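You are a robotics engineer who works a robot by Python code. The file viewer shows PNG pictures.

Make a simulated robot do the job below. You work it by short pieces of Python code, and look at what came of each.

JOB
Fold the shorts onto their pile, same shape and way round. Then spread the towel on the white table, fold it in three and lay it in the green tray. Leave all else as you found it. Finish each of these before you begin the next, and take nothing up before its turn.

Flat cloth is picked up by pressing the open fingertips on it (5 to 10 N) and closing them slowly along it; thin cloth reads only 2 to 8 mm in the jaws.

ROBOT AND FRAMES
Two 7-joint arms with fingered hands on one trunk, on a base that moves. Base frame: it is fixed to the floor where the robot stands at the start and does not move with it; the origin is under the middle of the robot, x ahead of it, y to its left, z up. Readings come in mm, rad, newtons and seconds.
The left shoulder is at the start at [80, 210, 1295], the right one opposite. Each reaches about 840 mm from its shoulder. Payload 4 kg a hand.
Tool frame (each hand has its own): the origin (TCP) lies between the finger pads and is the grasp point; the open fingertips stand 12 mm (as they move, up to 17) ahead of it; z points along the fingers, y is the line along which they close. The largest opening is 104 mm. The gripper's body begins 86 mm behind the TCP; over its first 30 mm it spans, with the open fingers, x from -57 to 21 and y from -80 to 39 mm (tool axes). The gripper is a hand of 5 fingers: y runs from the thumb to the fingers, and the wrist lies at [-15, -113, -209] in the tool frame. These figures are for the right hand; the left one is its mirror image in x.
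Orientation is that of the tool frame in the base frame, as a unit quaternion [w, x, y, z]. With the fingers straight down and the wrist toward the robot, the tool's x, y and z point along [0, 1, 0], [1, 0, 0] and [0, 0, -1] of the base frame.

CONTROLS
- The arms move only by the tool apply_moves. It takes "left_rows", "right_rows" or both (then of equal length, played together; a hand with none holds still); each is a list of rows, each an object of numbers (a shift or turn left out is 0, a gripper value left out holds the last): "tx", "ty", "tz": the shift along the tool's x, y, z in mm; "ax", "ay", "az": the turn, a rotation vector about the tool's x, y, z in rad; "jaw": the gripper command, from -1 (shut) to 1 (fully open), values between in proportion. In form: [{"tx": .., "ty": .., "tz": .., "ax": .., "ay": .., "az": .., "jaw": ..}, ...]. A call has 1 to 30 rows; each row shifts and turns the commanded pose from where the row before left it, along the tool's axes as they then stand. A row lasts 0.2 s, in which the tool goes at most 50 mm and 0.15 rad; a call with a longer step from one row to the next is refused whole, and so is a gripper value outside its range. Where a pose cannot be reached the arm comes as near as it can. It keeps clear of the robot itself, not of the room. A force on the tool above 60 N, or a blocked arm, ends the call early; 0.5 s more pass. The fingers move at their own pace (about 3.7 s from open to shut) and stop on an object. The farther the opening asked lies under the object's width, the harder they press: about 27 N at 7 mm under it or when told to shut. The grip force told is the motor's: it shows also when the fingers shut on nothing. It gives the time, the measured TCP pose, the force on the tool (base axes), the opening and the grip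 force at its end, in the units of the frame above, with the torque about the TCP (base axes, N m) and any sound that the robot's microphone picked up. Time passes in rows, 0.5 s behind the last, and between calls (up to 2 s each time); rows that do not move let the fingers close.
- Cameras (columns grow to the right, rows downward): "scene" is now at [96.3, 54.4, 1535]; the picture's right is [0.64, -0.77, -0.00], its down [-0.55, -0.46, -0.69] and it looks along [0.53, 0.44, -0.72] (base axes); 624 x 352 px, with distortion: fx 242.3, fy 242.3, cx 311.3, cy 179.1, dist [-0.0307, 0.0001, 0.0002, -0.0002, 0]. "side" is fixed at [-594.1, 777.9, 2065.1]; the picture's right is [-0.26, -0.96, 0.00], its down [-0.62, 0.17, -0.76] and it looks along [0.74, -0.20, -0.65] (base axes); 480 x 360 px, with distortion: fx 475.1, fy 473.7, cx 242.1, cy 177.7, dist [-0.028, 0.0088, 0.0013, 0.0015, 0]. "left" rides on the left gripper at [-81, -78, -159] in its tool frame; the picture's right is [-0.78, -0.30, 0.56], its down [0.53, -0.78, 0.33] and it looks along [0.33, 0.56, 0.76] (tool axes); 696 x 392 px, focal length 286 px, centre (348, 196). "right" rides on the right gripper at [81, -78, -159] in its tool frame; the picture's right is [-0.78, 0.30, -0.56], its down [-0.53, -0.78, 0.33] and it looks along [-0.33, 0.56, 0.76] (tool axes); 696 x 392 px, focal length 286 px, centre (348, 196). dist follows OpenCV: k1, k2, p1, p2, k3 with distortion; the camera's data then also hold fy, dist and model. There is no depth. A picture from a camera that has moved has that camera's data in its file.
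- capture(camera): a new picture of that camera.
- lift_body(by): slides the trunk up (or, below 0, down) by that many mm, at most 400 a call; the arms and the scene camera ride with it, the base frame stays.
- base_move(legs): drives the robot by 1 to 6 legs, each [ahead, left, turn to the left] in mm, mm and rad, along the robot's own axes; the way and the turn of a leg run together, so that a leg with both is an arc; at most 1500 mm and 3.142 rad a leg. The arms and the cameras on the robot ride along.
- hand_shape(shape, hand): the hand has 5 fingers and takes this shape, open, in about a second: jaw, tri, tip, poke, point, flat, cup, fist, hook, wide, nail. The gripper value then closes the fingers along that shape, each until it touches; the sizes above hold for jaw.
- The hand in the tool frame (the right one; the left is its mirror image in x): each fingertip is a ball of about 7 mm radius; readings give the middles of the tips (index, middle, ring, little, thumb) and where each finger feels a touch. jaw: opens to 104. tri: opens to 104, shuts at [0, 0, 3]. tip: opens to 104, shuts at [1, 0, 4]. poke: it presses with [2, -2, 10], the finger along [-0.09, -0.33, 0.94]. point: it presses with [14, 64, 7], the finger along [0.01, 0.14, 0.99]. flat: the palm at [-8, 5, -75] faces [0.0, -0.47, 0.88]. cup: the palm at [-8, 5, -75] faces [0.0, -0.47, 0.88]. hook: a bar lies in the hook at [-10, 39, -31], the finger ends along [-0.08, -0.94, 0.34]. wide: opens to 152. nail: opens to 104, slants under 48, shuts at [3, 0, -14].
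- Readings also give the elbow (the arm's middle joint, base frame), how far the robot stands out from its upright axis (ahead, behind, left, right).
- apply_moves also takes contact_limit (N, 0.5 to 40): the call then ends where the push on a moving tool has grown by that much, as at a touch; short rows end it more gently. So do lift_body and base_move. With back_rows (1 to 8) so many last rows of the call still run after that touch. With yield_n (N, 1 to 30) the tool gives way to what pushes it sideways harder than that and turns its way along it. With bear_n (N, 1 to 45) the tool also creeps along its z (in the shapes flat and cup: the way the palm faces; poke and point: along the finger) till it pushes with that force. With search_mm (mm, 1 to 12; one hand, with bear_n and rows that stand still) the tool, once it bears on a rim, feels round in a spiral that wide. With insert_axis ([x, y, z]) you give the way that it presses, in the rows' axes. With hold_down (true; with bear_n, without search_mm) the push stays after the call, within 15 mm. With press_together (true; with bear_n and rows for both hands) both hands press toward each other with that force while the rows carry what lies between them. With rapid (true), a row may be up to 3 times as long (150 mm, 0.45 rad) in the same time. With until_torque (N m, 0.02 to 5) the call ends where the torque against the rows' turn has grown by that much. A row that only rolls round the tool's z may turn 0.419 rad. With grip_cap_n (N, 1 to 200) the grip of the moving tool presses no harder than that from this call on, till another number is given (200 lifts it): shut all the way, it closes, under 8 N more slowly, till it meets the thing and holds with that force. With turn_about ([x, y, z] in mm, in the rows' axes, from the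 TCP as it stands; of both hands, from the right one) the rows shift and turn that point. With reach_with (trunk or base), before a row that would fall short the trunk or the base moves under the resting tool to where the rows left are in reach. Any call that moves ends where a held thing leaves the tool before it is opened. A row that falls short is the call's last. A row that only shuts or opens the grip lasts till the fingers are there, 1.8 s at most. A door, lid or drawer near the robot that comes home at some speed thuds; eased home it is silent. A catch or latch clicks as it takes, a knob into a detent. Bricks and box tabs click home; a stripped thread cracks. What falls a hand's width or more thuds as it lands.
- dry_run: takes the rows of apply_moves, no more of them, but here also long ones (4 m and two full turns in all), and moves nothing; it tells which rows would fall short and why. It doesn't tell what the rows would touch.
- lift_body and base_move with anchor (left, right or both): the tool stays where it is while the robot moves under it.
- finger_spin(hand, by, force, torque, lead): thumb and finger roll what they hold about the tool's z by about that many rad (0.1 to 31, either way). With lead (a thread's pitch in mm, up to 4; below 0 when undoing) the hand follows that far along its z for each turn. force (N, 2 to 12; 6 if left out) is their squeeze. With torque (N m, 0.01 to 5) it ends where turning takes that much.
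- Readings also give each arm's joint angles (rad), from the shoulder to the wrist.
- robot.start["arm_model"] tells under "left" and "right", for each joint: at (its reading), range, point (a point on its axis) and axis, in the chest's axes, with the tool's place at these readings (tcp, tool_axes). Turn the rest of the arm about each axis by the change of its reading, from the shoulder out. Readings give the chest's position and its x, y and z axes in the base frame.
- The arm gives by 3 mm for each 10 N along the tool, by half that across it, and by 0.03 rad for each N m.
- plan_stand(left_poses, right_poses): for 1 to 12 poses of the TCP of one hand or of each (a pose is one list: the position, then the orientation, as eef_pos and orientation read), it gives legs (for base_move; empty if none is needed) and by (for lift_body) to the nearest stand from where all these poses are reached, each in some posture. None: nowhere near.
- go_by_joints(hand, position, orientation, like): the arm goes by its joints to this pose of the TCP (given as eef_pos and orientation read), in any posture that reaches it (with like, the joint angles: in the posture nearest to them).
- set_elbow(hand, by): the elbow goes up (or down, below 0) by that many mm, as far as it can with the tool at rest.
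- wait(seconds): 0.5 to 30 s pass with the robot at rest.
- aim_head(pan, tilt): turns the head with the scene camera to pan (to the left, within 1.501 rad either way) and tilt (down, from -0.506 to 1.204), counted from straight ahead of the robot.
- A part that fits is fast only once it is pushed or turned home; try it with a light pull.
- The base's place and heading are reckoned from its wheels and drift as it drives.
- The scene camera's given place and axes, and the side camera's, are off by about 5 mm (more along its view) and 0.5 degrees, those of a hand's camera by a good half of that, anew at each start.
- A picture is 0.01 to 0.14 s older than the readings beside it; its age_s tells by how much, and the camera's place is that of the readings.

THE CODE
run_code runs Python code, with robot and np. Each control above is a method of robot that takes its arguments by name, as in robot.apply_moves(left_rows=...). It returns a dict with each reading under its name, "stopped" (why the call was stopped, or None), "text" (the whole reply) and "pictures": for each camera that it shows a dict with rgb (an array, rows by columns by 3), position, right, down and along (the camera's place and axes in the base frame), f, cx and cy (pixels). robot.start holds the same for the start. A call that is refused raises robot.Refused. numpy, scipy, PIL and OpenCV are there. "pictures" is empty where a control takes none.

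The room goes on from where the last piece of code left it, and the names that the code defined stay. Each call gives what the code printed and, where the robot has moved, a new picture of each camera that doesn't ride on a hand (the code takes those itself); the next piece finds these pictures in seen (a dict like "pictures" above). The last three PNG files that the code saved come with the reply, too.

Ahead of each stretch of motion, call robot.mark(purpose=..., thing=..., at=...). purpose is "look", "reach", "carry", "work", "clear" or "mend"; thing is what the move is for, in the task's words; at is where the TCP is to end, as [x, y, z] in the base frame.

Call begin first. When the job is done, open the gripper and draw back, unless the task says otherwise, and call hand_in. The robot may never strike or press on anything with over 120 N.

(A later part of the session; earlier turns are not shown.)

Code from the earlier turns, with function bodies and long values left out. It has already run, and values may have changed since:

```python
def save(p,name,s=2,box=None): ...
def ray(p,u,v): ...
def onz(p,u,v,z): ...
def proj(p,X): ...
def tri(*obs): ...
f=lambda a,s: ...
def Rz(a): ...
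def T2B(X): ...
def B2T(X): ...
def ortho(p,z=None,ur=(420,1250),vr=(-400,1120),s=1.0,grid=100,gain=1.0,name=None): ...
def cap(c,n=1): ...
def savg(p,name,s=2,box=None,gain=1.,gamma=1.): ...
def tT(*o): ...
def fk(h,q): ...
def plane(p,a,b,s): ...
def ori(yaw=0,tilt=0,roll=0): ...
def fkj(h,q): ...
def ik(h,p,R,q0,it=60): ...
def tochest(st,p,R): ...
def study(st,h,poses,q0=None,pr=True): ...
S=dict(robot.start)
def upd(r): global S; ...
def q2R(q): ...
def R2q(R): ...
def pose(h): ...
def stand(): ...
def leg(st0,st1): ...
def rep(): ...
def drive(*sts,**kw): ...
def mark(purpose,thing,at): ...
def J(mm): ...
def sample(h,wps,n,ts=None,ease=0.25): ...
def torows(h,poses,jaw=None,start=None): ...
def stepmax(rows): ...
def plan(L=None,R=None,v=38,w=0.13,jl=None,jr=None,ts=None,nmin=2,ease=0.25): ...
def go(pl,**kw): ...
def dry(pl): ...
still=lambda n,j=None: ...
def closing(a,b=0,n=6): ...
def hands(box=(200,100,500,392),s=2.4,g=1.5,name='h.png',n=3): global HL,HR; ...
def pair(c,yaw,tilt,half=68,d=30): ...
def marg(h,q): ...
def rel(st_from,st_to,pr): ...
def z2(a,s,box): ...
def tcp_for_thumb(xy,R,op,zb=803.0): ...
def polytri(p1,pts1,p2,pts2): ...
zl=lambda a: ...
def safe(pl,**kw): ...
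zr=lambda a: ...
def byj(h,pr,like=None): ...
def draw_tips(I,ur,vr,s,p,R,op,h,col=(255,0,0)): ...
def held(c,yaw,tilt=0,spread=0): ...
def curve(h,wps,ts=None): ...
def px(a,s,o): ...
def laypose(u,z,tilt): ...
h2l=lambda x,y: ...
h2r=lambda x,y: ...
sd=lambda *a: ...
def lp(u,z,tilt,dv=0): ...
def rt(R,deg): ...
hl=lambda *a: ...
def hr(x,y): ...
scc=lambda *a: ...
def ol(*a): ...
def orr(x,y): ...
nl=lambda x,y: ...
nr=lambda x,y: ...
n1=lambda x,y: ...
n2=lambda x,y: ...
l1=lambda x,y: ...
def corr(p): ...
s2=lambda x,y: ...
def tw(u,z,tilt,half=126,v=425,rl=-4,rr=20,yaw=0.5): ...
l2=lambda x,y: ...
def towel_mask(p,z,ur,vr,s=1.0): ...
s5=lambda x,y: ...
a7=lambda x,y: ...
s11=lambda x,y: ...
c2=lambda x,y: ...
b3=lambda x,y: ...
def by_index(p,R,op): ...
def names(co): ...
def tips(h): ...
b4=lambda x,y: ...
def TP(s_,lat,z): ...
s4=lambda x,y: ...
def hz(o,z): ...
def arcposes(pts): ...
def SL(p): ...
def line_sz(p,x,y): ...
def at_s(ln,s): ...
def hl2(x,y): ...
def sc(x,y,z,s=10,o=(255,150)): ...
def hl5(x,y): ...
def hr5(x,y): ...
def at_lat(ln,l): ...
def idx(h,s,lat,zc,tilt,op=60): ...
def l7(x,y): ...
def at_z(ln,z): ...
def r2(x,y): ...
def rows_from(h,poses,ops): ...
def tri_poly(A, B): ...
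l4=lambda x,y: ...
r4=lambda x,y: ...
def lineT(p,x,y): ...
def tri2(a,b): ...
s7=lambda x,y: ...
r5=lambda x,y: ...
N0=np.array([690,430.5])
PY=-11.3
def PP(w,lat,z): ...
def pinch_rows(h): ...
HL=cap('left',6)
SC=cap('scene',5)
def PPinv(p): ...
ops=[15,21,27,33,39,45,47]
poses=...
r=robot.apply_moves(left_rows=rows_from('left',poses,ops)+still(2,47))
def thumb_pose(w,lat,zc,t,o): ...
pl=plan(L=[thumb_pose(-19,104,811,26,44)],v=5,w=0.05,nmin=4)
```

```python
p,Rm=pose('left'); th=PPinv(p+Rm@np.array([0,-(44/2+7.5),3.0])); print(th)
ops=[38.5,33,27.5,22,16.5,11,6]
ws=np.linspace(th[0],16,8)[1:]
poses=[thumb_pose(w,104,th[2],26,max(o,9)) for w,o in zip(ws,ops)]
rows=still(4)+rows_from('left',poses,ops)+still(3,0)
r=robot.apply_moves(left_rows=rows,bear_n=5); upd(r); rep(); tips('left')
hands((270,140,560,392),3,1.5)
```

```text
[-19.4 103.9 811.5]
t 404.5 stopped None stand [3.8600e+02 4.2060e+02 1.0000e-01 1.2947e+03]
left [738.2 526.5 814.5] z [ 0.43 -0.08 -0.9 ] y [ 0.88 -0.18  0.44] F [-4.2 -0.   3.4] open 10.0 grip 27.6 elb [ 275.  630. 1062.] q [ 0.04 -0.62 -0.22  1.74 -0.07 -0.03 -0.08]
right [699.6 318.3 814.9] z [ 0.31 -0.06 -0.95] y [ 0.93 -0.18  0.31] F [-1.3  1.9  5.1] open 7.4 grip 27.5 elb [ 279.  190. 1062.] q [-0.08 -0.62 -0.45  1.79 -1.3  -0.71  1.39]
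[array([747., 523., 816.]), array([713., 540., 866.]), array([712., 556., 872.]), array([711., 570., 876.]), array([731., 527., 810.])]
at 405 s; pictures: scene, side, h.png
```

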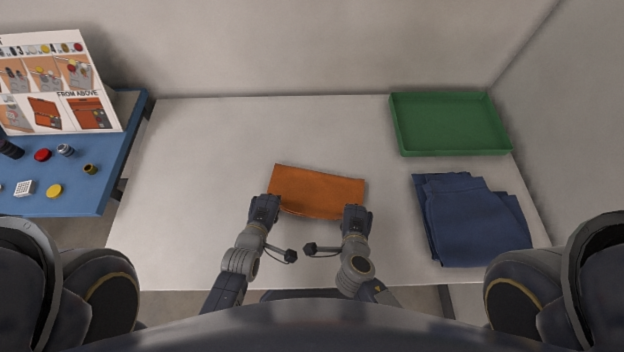

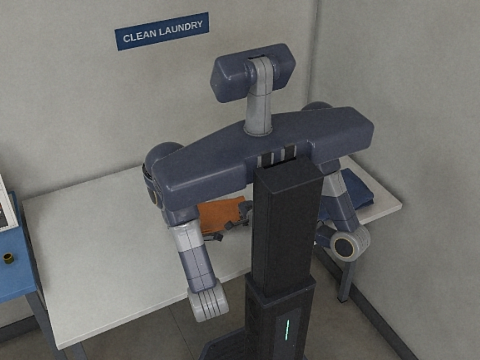

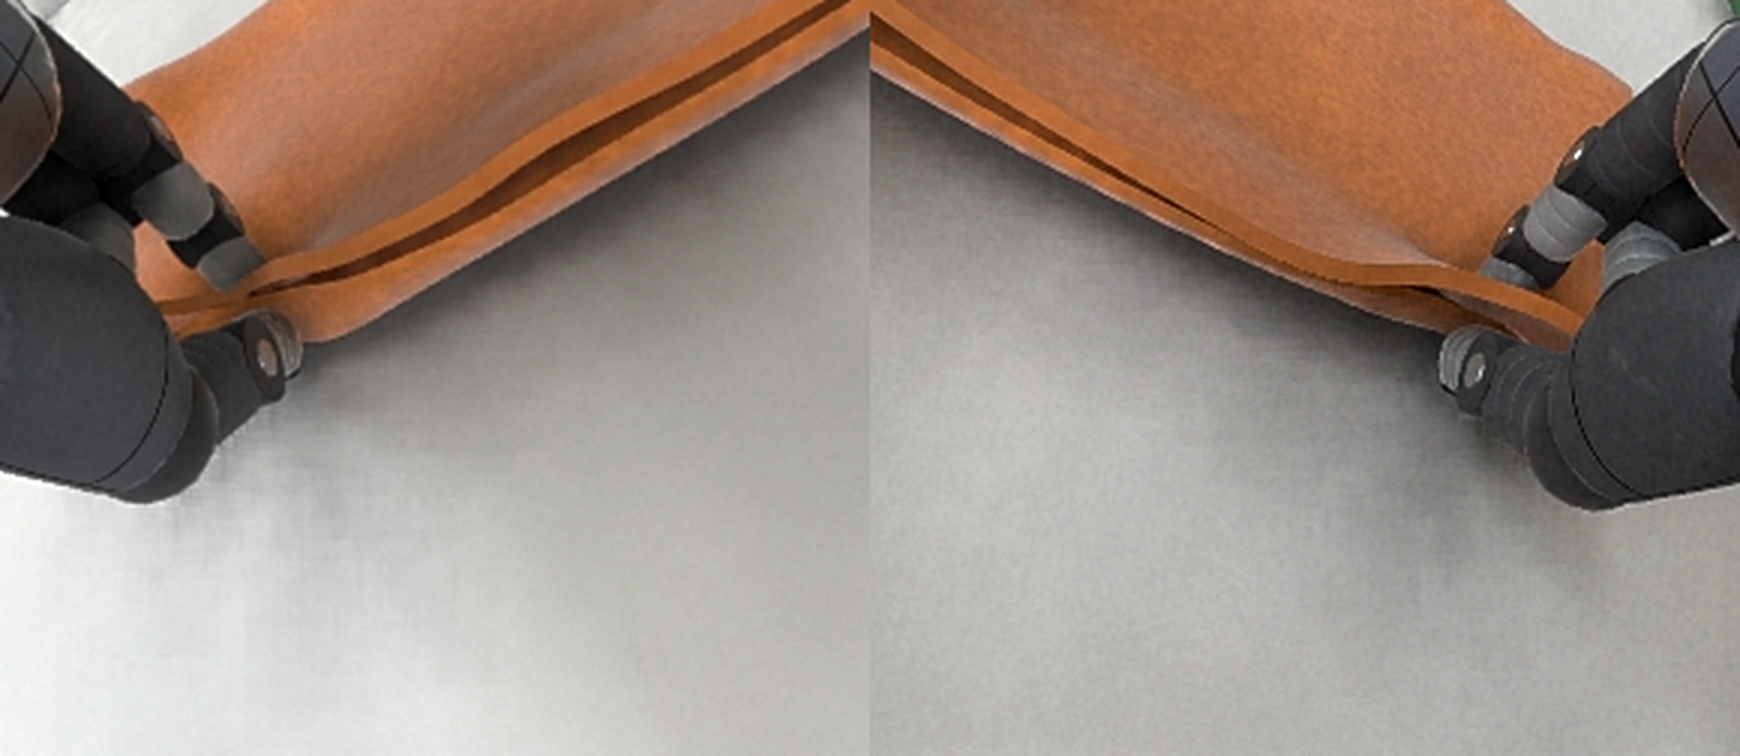

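```python
SC=cap('scene',5); SCc=corr(SC); savg(SC,'sc.png',8,(240,150,390,250),1.4)
hands((0,0,696,392),1.3,1.3,n=4)
print(S.get('stands out'))
```

```text
[370.0, 270.0, 280.0, 300.0]
at 405 s; pictures: sc.png, h.png
```

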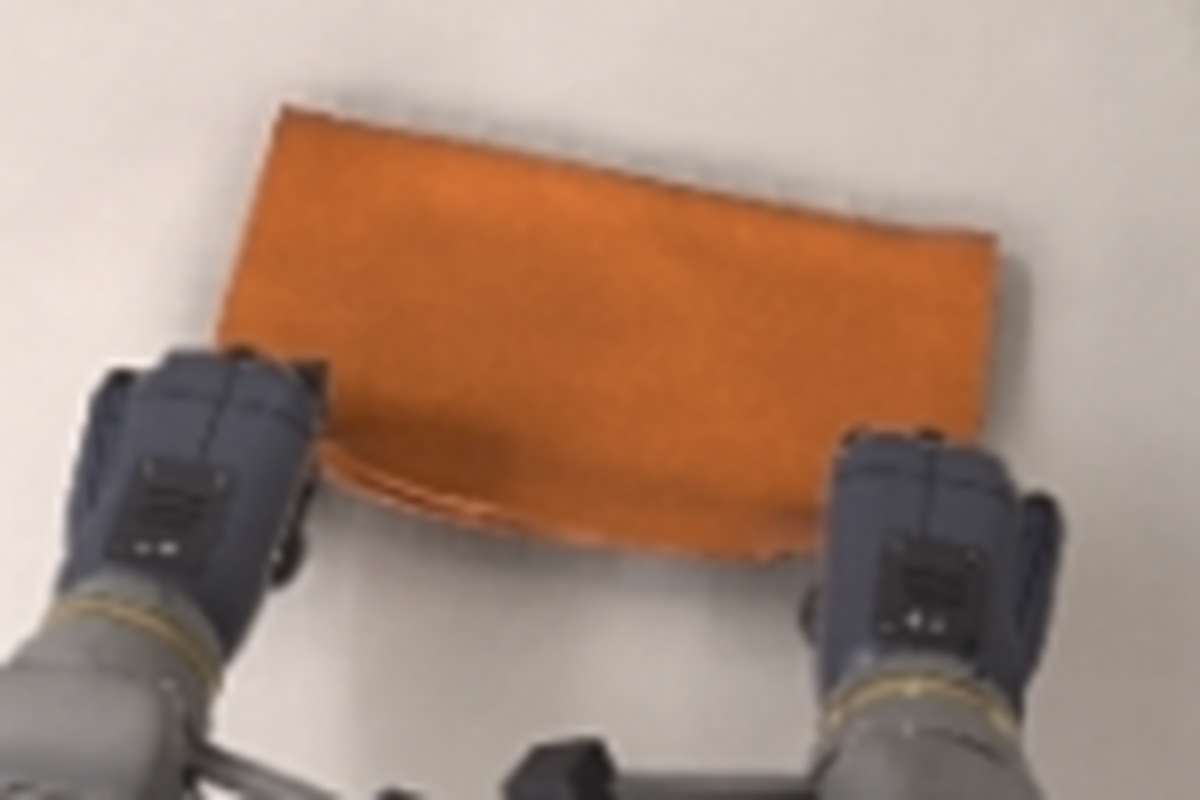

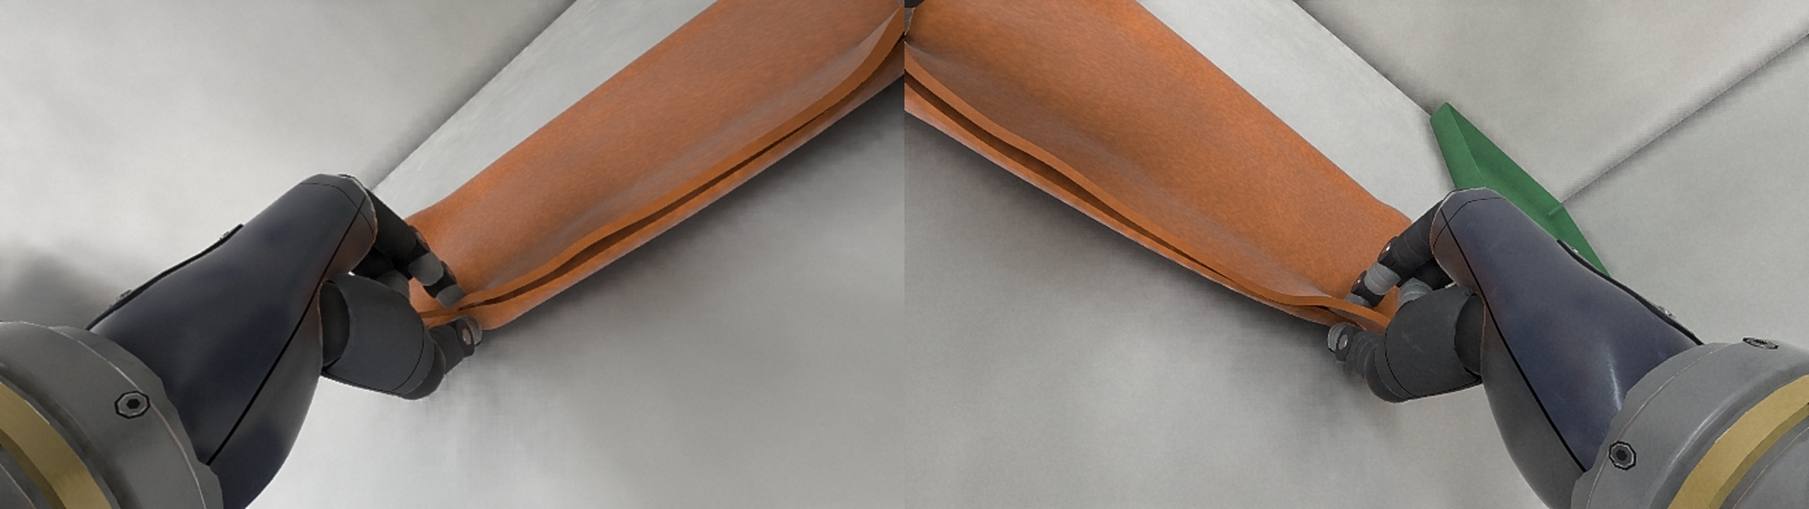

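```python
s8=lambda x,y: lineT(SCc,240+(x+.5)/8-.5,150+(y+.5)/8-.5)
A=at_z(s8(284,104),815); B=at_z(s8(998,236),815); M=at_z(s8(640,178),815)
print(A,M,B)
e=(A-B)[:2]; e/=np.linalg.norm(e); nrm=np.array([e[1],-e[0]]); print(np.degrees(np.arctan2(nrm[1],nrm[0])))
Cm=(A+B)[:2]/2
for h in ('left','right'):
    d=pose(h)[0][:2]-Cm; print(h,d@nrm,d@e)
```

```text
[889.8 543.9 815. ] [855.2 395.2 815. ] [829.2 250.6 815. ]
-11.673865148348522
left -144.93771457149717 102.05898706899137
right -140.65154450542494 -109.70049618067262
at 405 s; pictures: none, as the robot has not moved
```

```python
def two(u,v,z,yaw,tilt,dz=8,dw=0,half=106):
    a=np.radians(yaw); f=np.array([np.cos(a),np.sin(a),0]); l=np.array([-np.sin(a),np.cos(a),0]); c=np.array([u,v,z],float)
    return (c+half*l-dw/2*f+[0,0,dz/2],ori(yaw,tilt)),(c-half*l+dw/2*f-[0,0,dz/2],ori(yaw,tilt))
W=[two(742,417,860,-11.5,21,3,3),two(797,405,925,-10.5,16,7,1),two(875,382,990,-7.5,12),two(980,330,1022,-3,13),two(1075,278,1025,0,15)]
plc=plan(L=[w[0] for w in W],R=[w[1] for w in W],v=26,w=0.08); dry(plc)
Wt=[two(1100,-78,1025,1,15),two(1140,-78,960,1,15),two(1090,-78,885,1,20),two(1010,-78,825,1,25),two(990,-78,930,1,15)]
for i,h in enumerate(('left','right')):
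    print(h); study((405,65,1,1295),h,[w[i] for w in Wt],q0=[0.3,0.5,-0.7,1.3,0,-1.0,0.5])
```

```text
24 rows every row is in reach
left fingertips at the last pose, as now bent (base frame): [[979.0, 607.0, 1025.0], [952.0, 610.0, 1082.0], [945.0, 626.0, 1087.0], [940.0, 637.0, 1093.0], [963.0, 603.0, 1022.0]]
right fingertips at the last pose, as now bent (base frame): [[1023.0, 400.0, 1016.0], [999.0, 385.0, 1072.0], [1000.0, 367.0, 1080.0], [999.0, 355.0, 1084.0], [1007.0, 396.0, 1013.0]]
left
l [1098.   28. 1029.] err 0.0 [-0.2   1.02 -0.69  0.92 -0.05 -1.11  0.84] elb [ 725.  242. 1125.]
l [1138.   28.  964.] err 0.0 [-0.29  1.09 -0.69  0.51 -0.07 -0.81  0.91] elb [ 731.  217. 1142.]
l [1088.   28.  889.] err 0.0 [-0.24  0.83 -0.79  0.7  -0.35 -0.77  1.2 ] elb [ 690.  242. 1084.]
l [1008.   28.  829.] err 0.0 [-0.19  0.56 -0.88  0.89 -0.71 -0.82  1.5 ] elb [ 628.  265. 1035.]
l [988.  28. 934.] err 0.0 [-0.14  0.62 -0.79  1.28 -0.3  -1.16  0.99] elb [ 642.  270. 1043.]
right
r [1102. -184. 1021.] err 0.0 [ 0.48  0.81 -0.6   1.23  0.34 -1.01  0.13] elb [ 665. -247. 1076.]
r [1142. -184.  956.] err 0.0 [ 0.4   0.85 -0.6   0.9   0.36 -0.75  0.09] elb [ 683. -234. 1086.]
r [1092. -184.  881.] err 0.0 [ 0.5   0.58 -0.64  1.04  0.27 -0.53  0.07] elb [ 614. -225. 1035.]
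r [1012. -184.  821.] err 0.0 [ 0.75  0.25 -0.74  1.19  0.33 -0.3  -0.18] elb [ 523. -195. 1001.]
r [ 992. -184.  926.] err 0.0 [ 0.7   0.33 -0.66  1.56  0.22 -0.91 -0.02] elb [ 542. -205. 1006.]
at 405 s; pictures: scene, side
```

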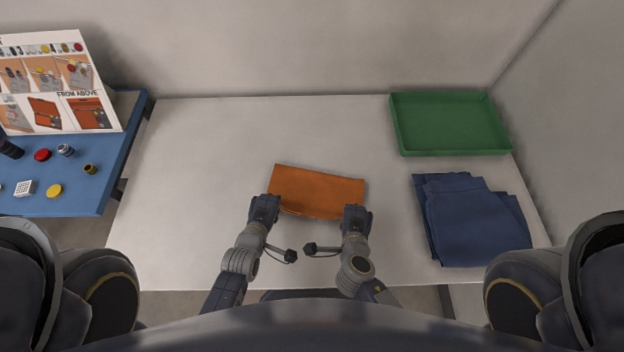

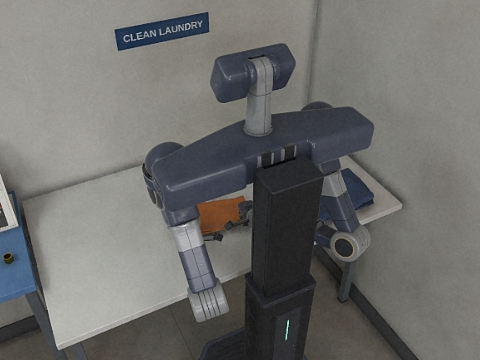

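```python
mark('carry','towel',(1010,-78,825))
safe(plan(L=[w[0] for w in W[:2]],R=[w[1] for w in W[:2]],v=20,w=0.08)); rep()
hands((0,0,696,392),1.3,1.3)
SC=cap('scene',3); SCc=corr(SC); savg(SC,'sc.png',6,(230,120,410,240),1.4)
```

```text
t 406.8 stopped None stand [3.8600e+02 4.2060e+02 1.0000e-01 1.2947e+03]
left [817.6 509.8 925.3] z [ 0.26 -0.05 -0.96] y [ 0.95 -0.17  0.27] F [-2.3 -0.6 -2.2] open 8.5 grip 26.9 elb [ 379.  626. 1007.] q [ 0.21 -0.23 -0.51  2.02 -0.19 -0.89  0.09]
right [779.2 300.3 918.5] z [ 0.27 -0.05 -0.96] y [ 0.95 -0.18  0.27] F [-0.8  1.3 -0.8] open 7.2 grip 27.1 elb [ 343.  199. 1021.] q [-0.05 -0.37 -0.41  2.07 -0.72 -0.99  0.74]
at 407 s; pictures: scene, side, h.png, sc.png
```

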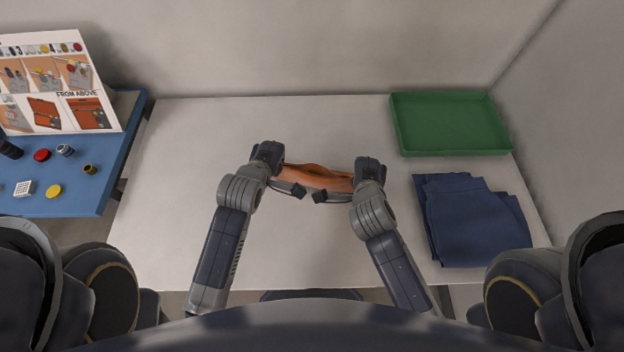

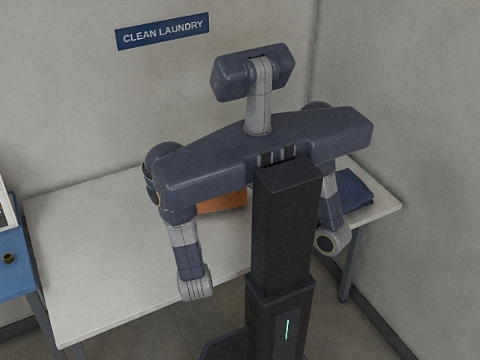

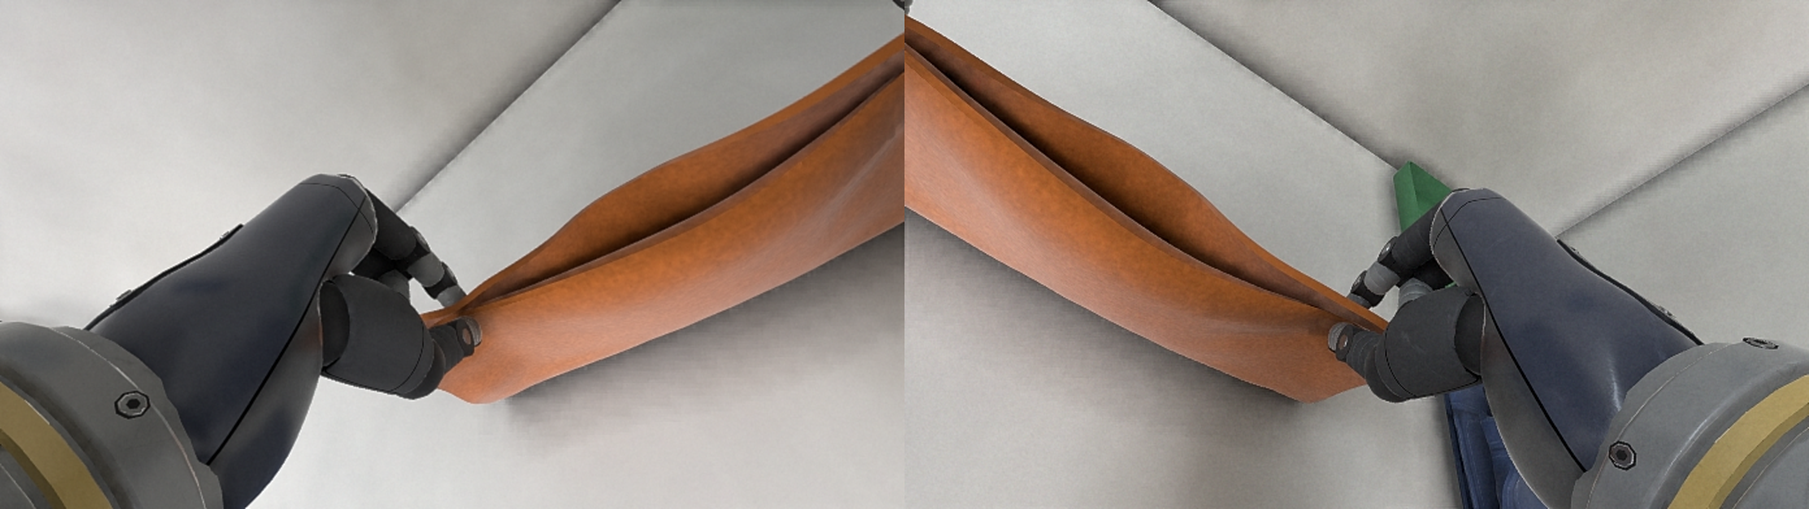

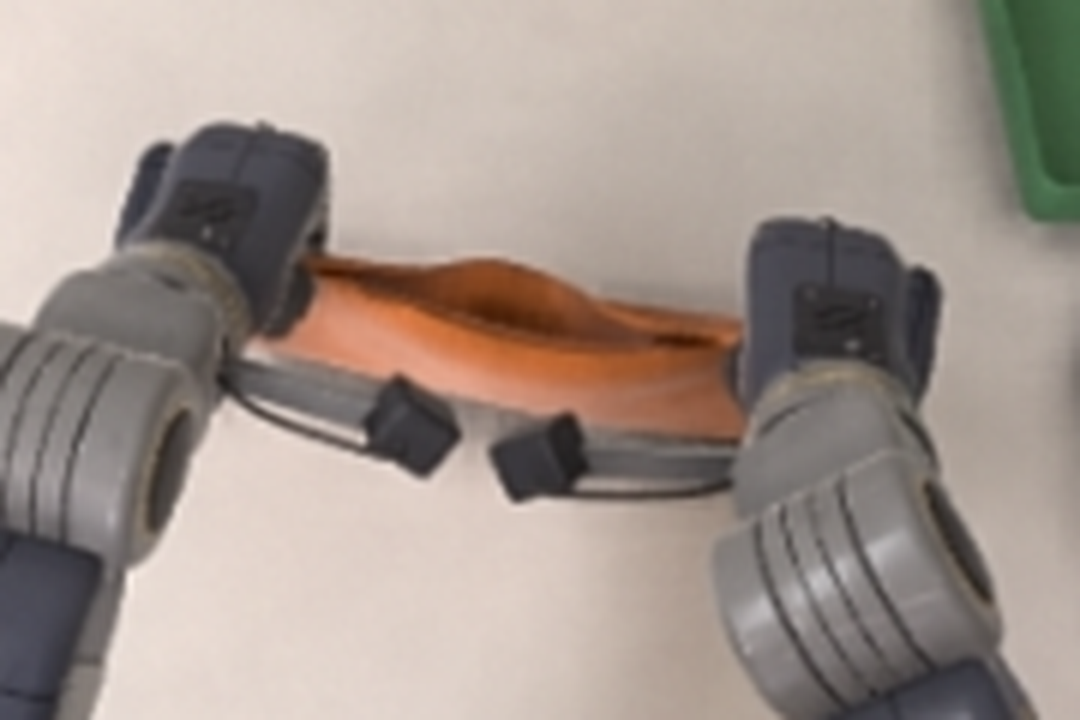

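```python
W2=[two(872,383,988,-7.5,13,half=108.5),two(975,330,1022,-3,14,half=109.5),two(1070,270,1025,0,16,half=109.5)]
safe(plan(L=[w[0] for w in W2],R=[w[1] for w in W2],v=26,w=0.08)); rep(); print(S.get('stands out'))
hands((0,0,696,392),1.3,1.3)
SC=cap('scene',3); SCc=corr(SC); savg(SC,'sc.png',5,(280,30,540,190),1.4)
```

```text
t 411.6 stopped None stand [3.8600e+02 4.2060e+02 1.0000e-01 1.2951e+03]
left [1069.9  378.5 1029.3] z [ 0.28  0.   -0.96] y [ 0.96 -0.    0.28] F [-0.9 -0.2 -0.4] open 8.5 grip 26.9 elb [ 692.  588. 1103.] q [-0.25  0.93 -0.55  1.02 -0.17 -1.14  0.77]
right [1070.4  161.5 1020.1] z [ 0.27  0.01 -0.96] y [0.96 0.   0.27] F [-0.4  0.8 -0.7] open 7.2 grip 26.9 elb [ 637.  169. 1051.] q [ 0.25  0.69 -0.14  1.32  0.19 -1.08 -0.1 ]
[710.0, 270.0, 290.0, 330.0]
at 412 s; pictures: scene, side, h.png, sc.png
```

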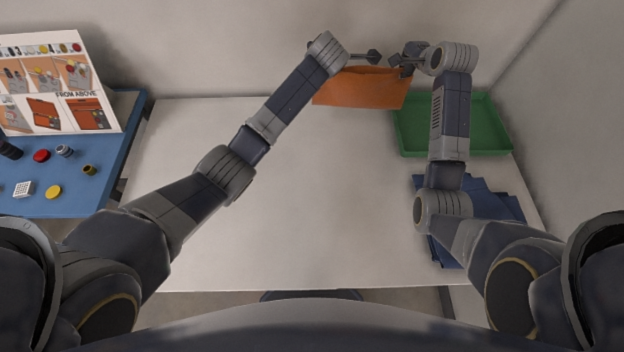

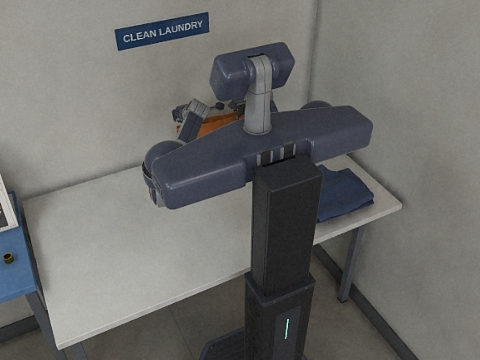

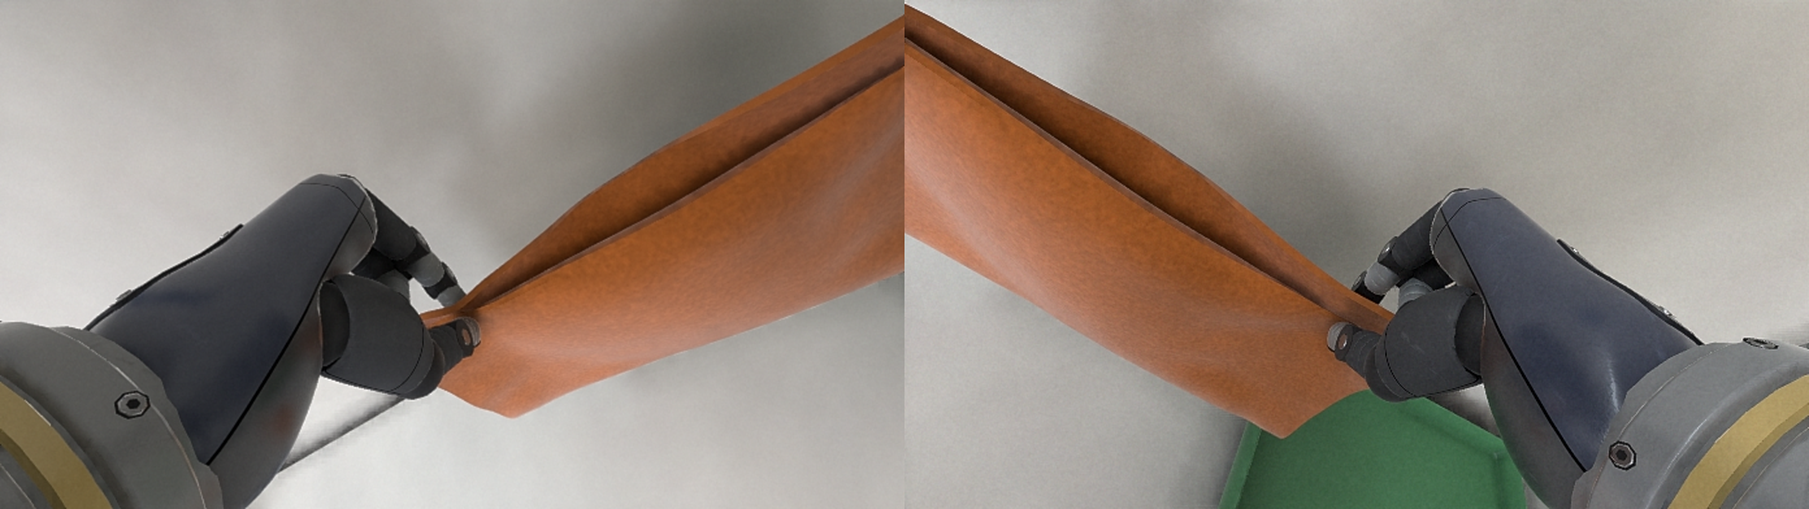

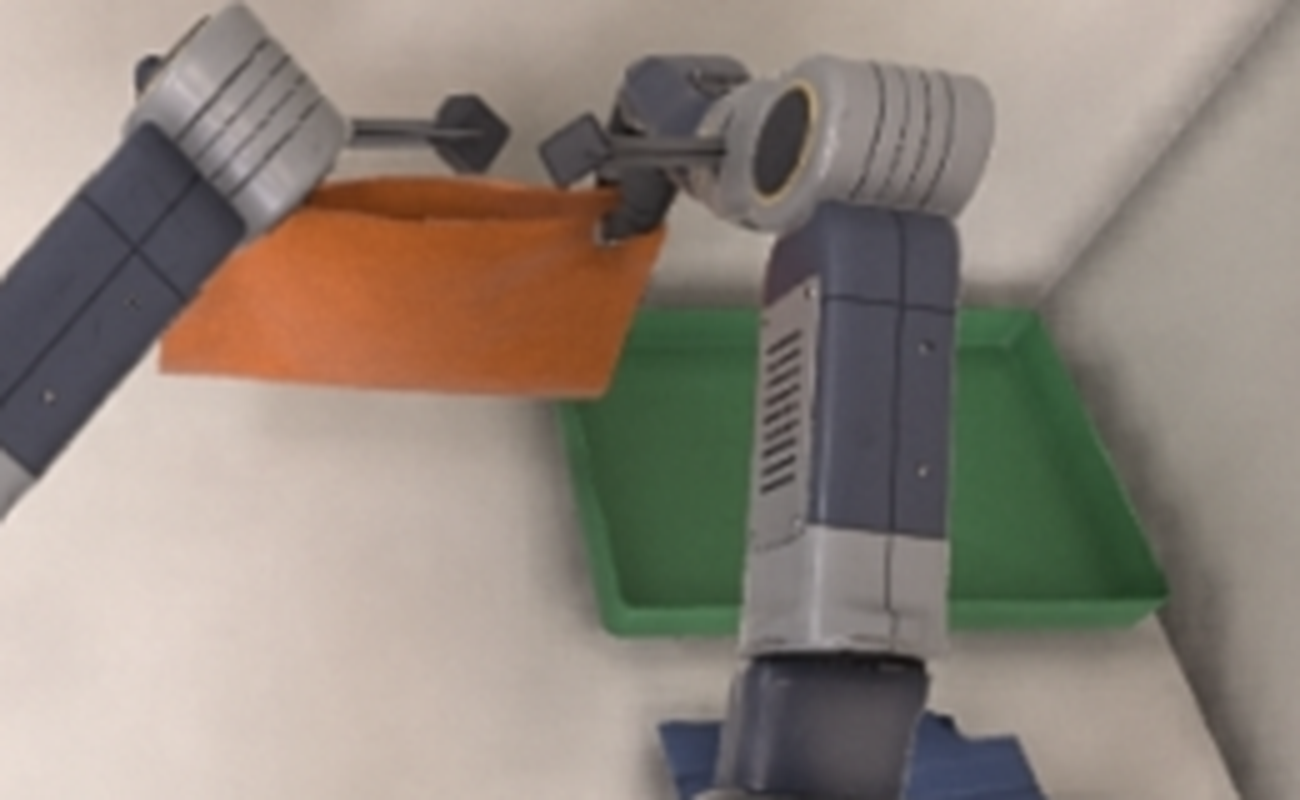

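```python
drive((406,70,0.1)); rep()
hands((0,0,696,392),1.3,1.3)
SC=cap('scene',4); SCc=corr(SC); savg(SC,'sc.png',5,(200,20,460,200),1.4)
```

```text
t 414.9 stopped None stand [4.0720e+02 6.5900e+01 6.0000e-01 1.2951e+03]
left [1091.6   23.6 1029.6] z [ 0.28  0.   -0.96] y [ 0.96 -0.    0.28] F [-4.6  0.1 -1.7] open 8.5 grip 26.7 elb [ 713.  232. 1103.] q [-0.25  0.93 -0.55  1.02 -0.17 -1.14  0.77]
right [1092.7 -193.6 1019.8] z [ 0.27  0.01 -0.96] y [0.96 0.   0.27] F [0.4 1.3 0. ] open 7.2 grip 27.1 elb [ 658. -187. 1051.] q [ 0.25  0.69 -0.14  1.32  0.19 -1.08 -0.1 ]
at 415 s; pictures: scene, side, h.png, sc.png
```

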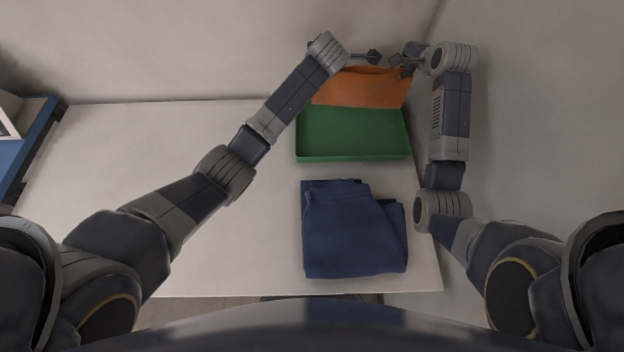

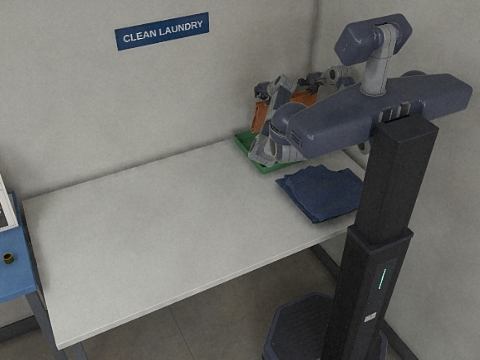

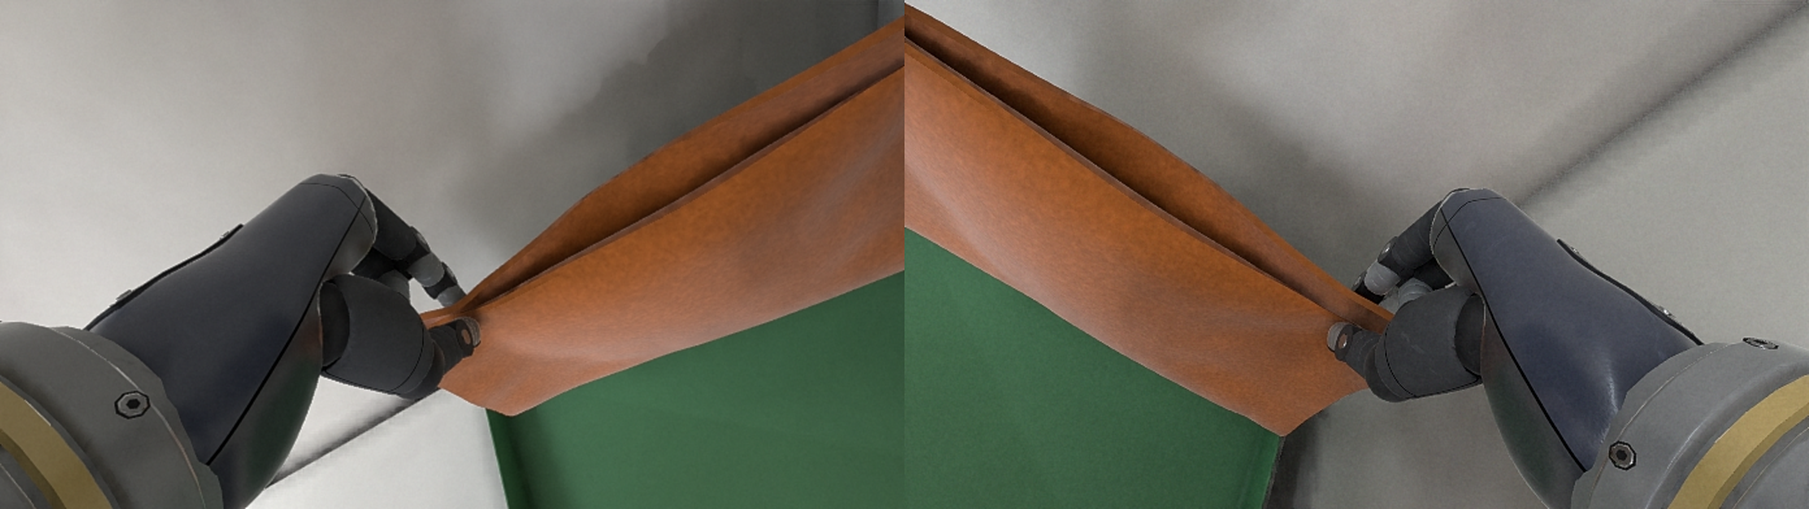

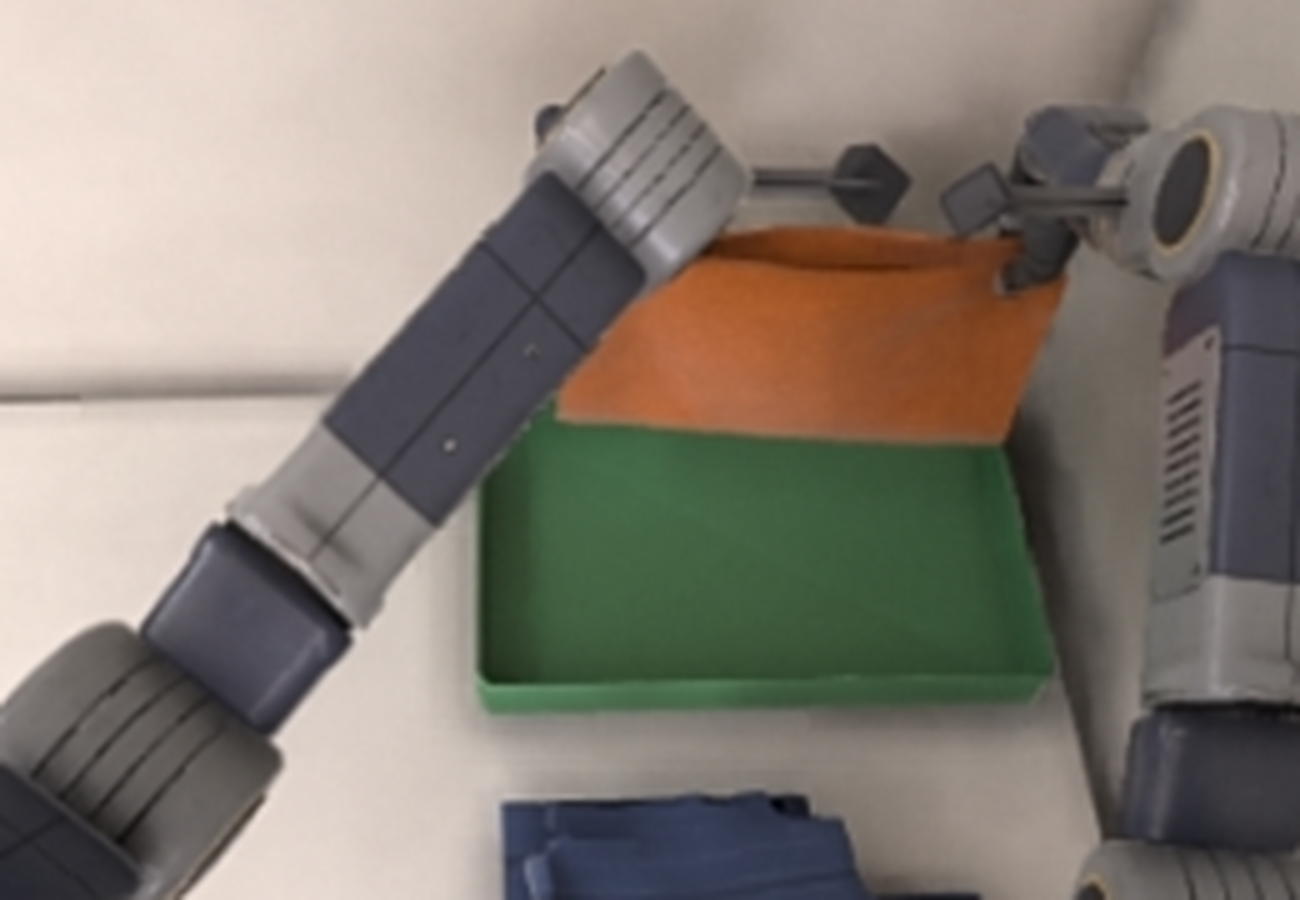

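```python
s5=lambda x,y: lineT(SCc,200+(x+.5)/5-.5,20+(y+.5)/5-.5)
print('rim',[at_z(s5(*q),834) for q in ((480,683),(1055,670),(480,490),(1004,450))])
print('rim hands',hz(h2l(485,408),834),hz(h2l(507,508),834),hz(h2r(1282,440),834),hz(h2r(1264,508),834))
LT=lambda o: lineT(*o)
print('packet bottom L',tri2(s5(558,420),LT(h2l(515,415))))
print('packet bottom R',tri2(s5(1003,444),LT(h2r(1280,437))))
print('shorts far',at_z(s5(505,803),815),at_z(s5(770,795),850))
```

```text
rim [array([926.7, 118.3, 834. ]), array([ 940.2, -264. ,  834. ]), array([1090.5,  124.5,  834. ]), array([1132.5, -260.9,  834. ])]
rim hands [1149.5  129.7  834. ] [1060.2  128.   834. ] [1101.1 -256.   834. ] [1049.8 -257.1  834. ]
packet bottom L (array([1099.7,   68.6,  895.1]), np.float64(1.1))
packet bottom R (array([1076.6, -227.5,  899.1]), np.float64(4.7))
shorts far [848.  100.4 815. ] [837.2 -63.9 850. ]
at 415 s; pictures: none, as the robot has not moved
```

```python
vc=-72
W3=[two(1125,vc-4,985,1.5,18,9,0,109.5),two(1148,vc+1,943,2,20,10,2,109.5),two(1124,vc,917,2,21,9,4,109.5),two(1090,vc-1,891,2,22,7,6,109),two(1055,vc-2,864,2,23,4,8,108.5),two(1028,vc-3,844,2,24,2,9,108),two(1014,vc-3.5,833,2,24,0,9,108)]
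pl=plan(L=[w[0] for w in W3],R=[w[1] for w in W3],v=16,w=0.08); print(len(pl['left_rows'])); dry(pl)
```

```text
24
24 rows every row is in reach
left fingertips at the last pose, as now bent (base frame): [[984.0, 248.0, 835.0], [948.0, 248.0, 887.0], [939.0, 264.0, 892.0], [933.0, 274.0, 897.0], [968.0, 245.0, 830.0]]
right fingertips at the last pose, as now bent (base frame): [[1046.0, 43.0, 834.0], [1014.0, 25.0, 885.0], [1014.0, 7.0, 892.0], [1014.0, -5.0, 896.0], [1031.0, 38.0, 828.0]]
at 415 s; pictures: scene, side
```

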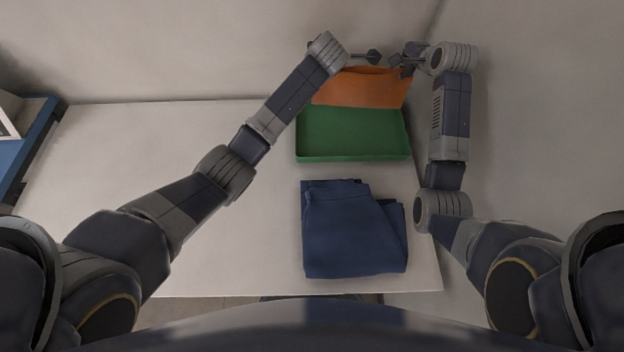

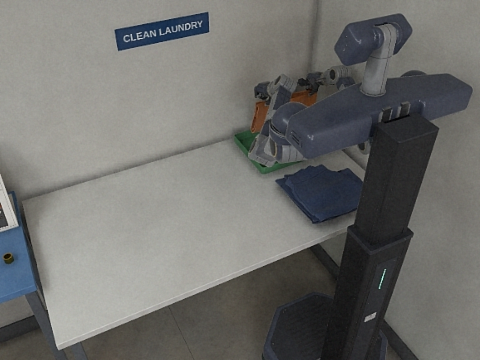

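```python
mark('carry','towel',(1014,-75,833))
go(pl); rep()
hands((0,0,696,392),1.3,1.3)
SC=cap('scene',4); SCc=corr(SC); savg(SC,'sc.png',7,(270,70,450,190),1.4)
```

```text
t 420.7 stopped None stand [4.0720e+02 6.5900e+01 6.0000e-01 1.2951e+03]
left [1004.9   33.5  834.2] z [ 0.41  0.02 -0.91] y [0.91 0.03 0.41] F [-1.4 -0.7 -1.5] open 7.4 grip 27.1 elb [ 609.  259. 1021.] q [-0.26  0.48 -0.66  0.97 -0.78 -0.83  1.37]
right [1022.  -182.1  833.2] z [ 0.4   0.01 -0.91] y [0.91 0.03 0.4 ] F [-0.9  1.  -0.3] open 7.2 grip 27.1 elb [ 535. -161.  999.] q [ 0.34  0.23 -0.2   1.22  0.43 -0.41 -0.44]
at 421 s; pictures: scene, side, h.png, sc.png
```

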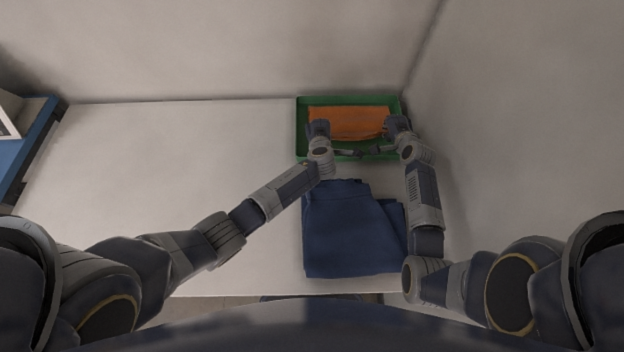

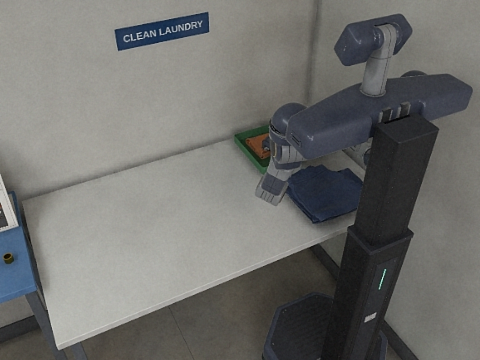

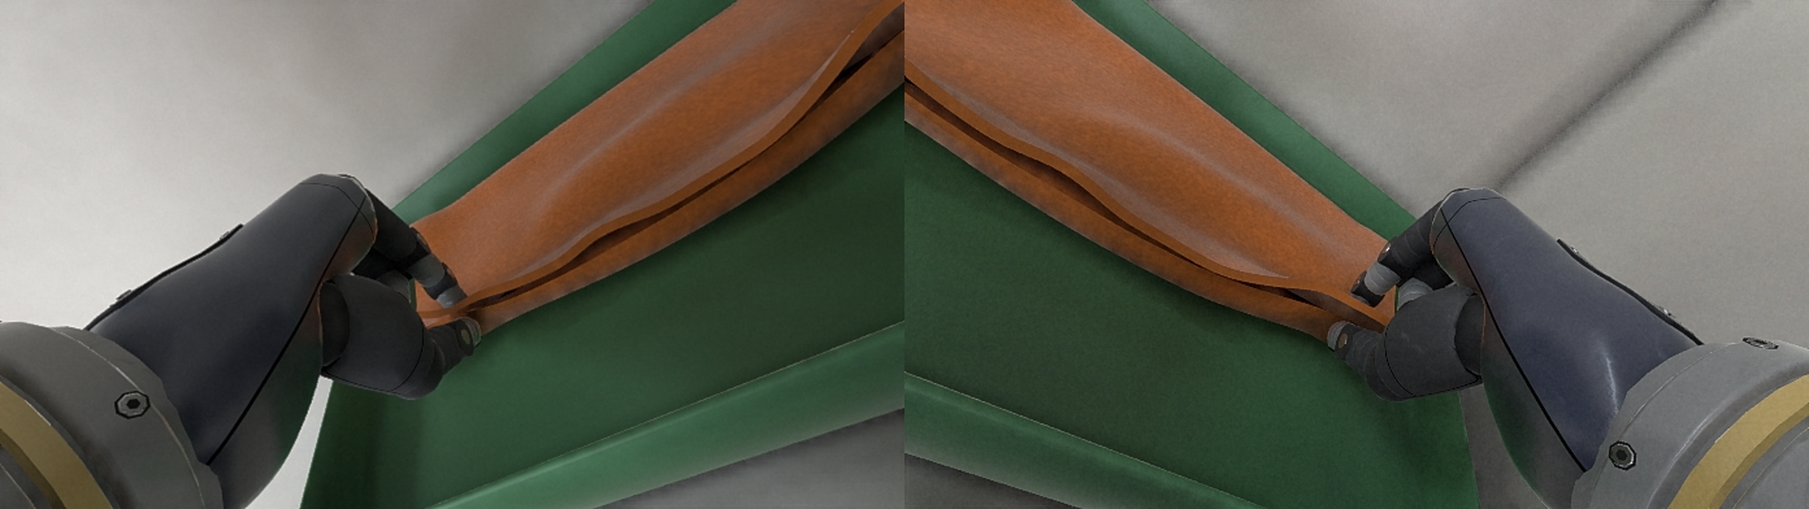

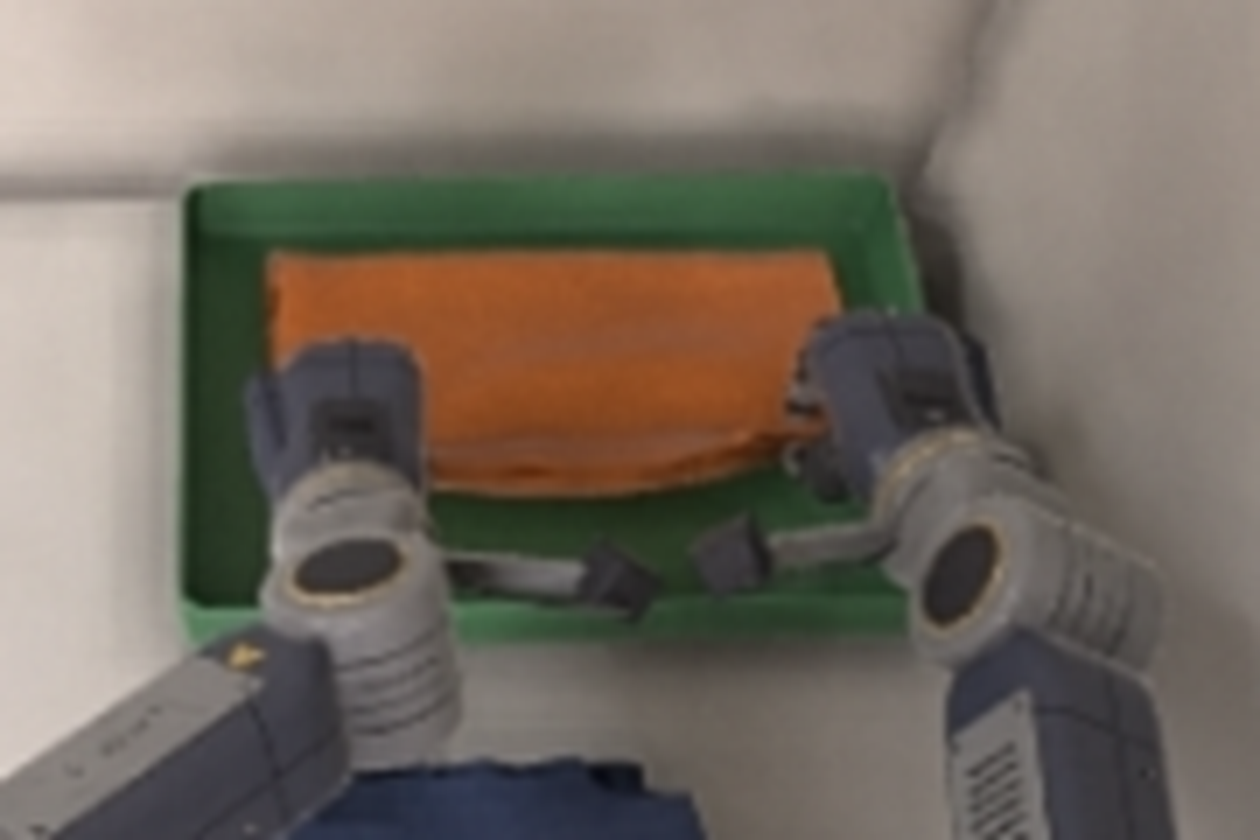

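```python
s7=lambda x,y: lineT(SCc,270+(x+.5)/7-.5,70+(y+.5)/7-.5)
print('fold2',[at_z(s7(*q),822) for q in ((272,256),(550,252),(826,252))])
print('fold1',[at_z(s7(*q),812) for q in ((450,490),(580,497),(720,480))])
print('rim',[at_z(s7(*q),834) for q in ((186,188),(888,173),(183,605),(880,593))])
print('hump',[at_z(s7(*q),825) for q in ((500,355),(700,335))])
hands((330,0,696,340),2.5,1.7,n=5)
```

```text
fold2 [array([1157. ,   80.2,  822. ]), array([1161.4,  -70.2,  822. ]), array([1163.5, -220.4,  822. ])]
fold1 [array([1010.4,  -11.6,  812. ]), array([1006.7,  -77.1,  812. ]), array([1018., -149.,  812.])]
rim [array([1194.5,  127.4,  834. ]), array([1210.5, -257.9,  834. ]), array([927. , 118.8, 834. ]), array([ 936.8, -211.7,  834. ])]
hump [array([1087. ,  -39.2,  825. ]), array([1101.6, -144.7,  825. ])]
at 421 s; pictures: h.png
```

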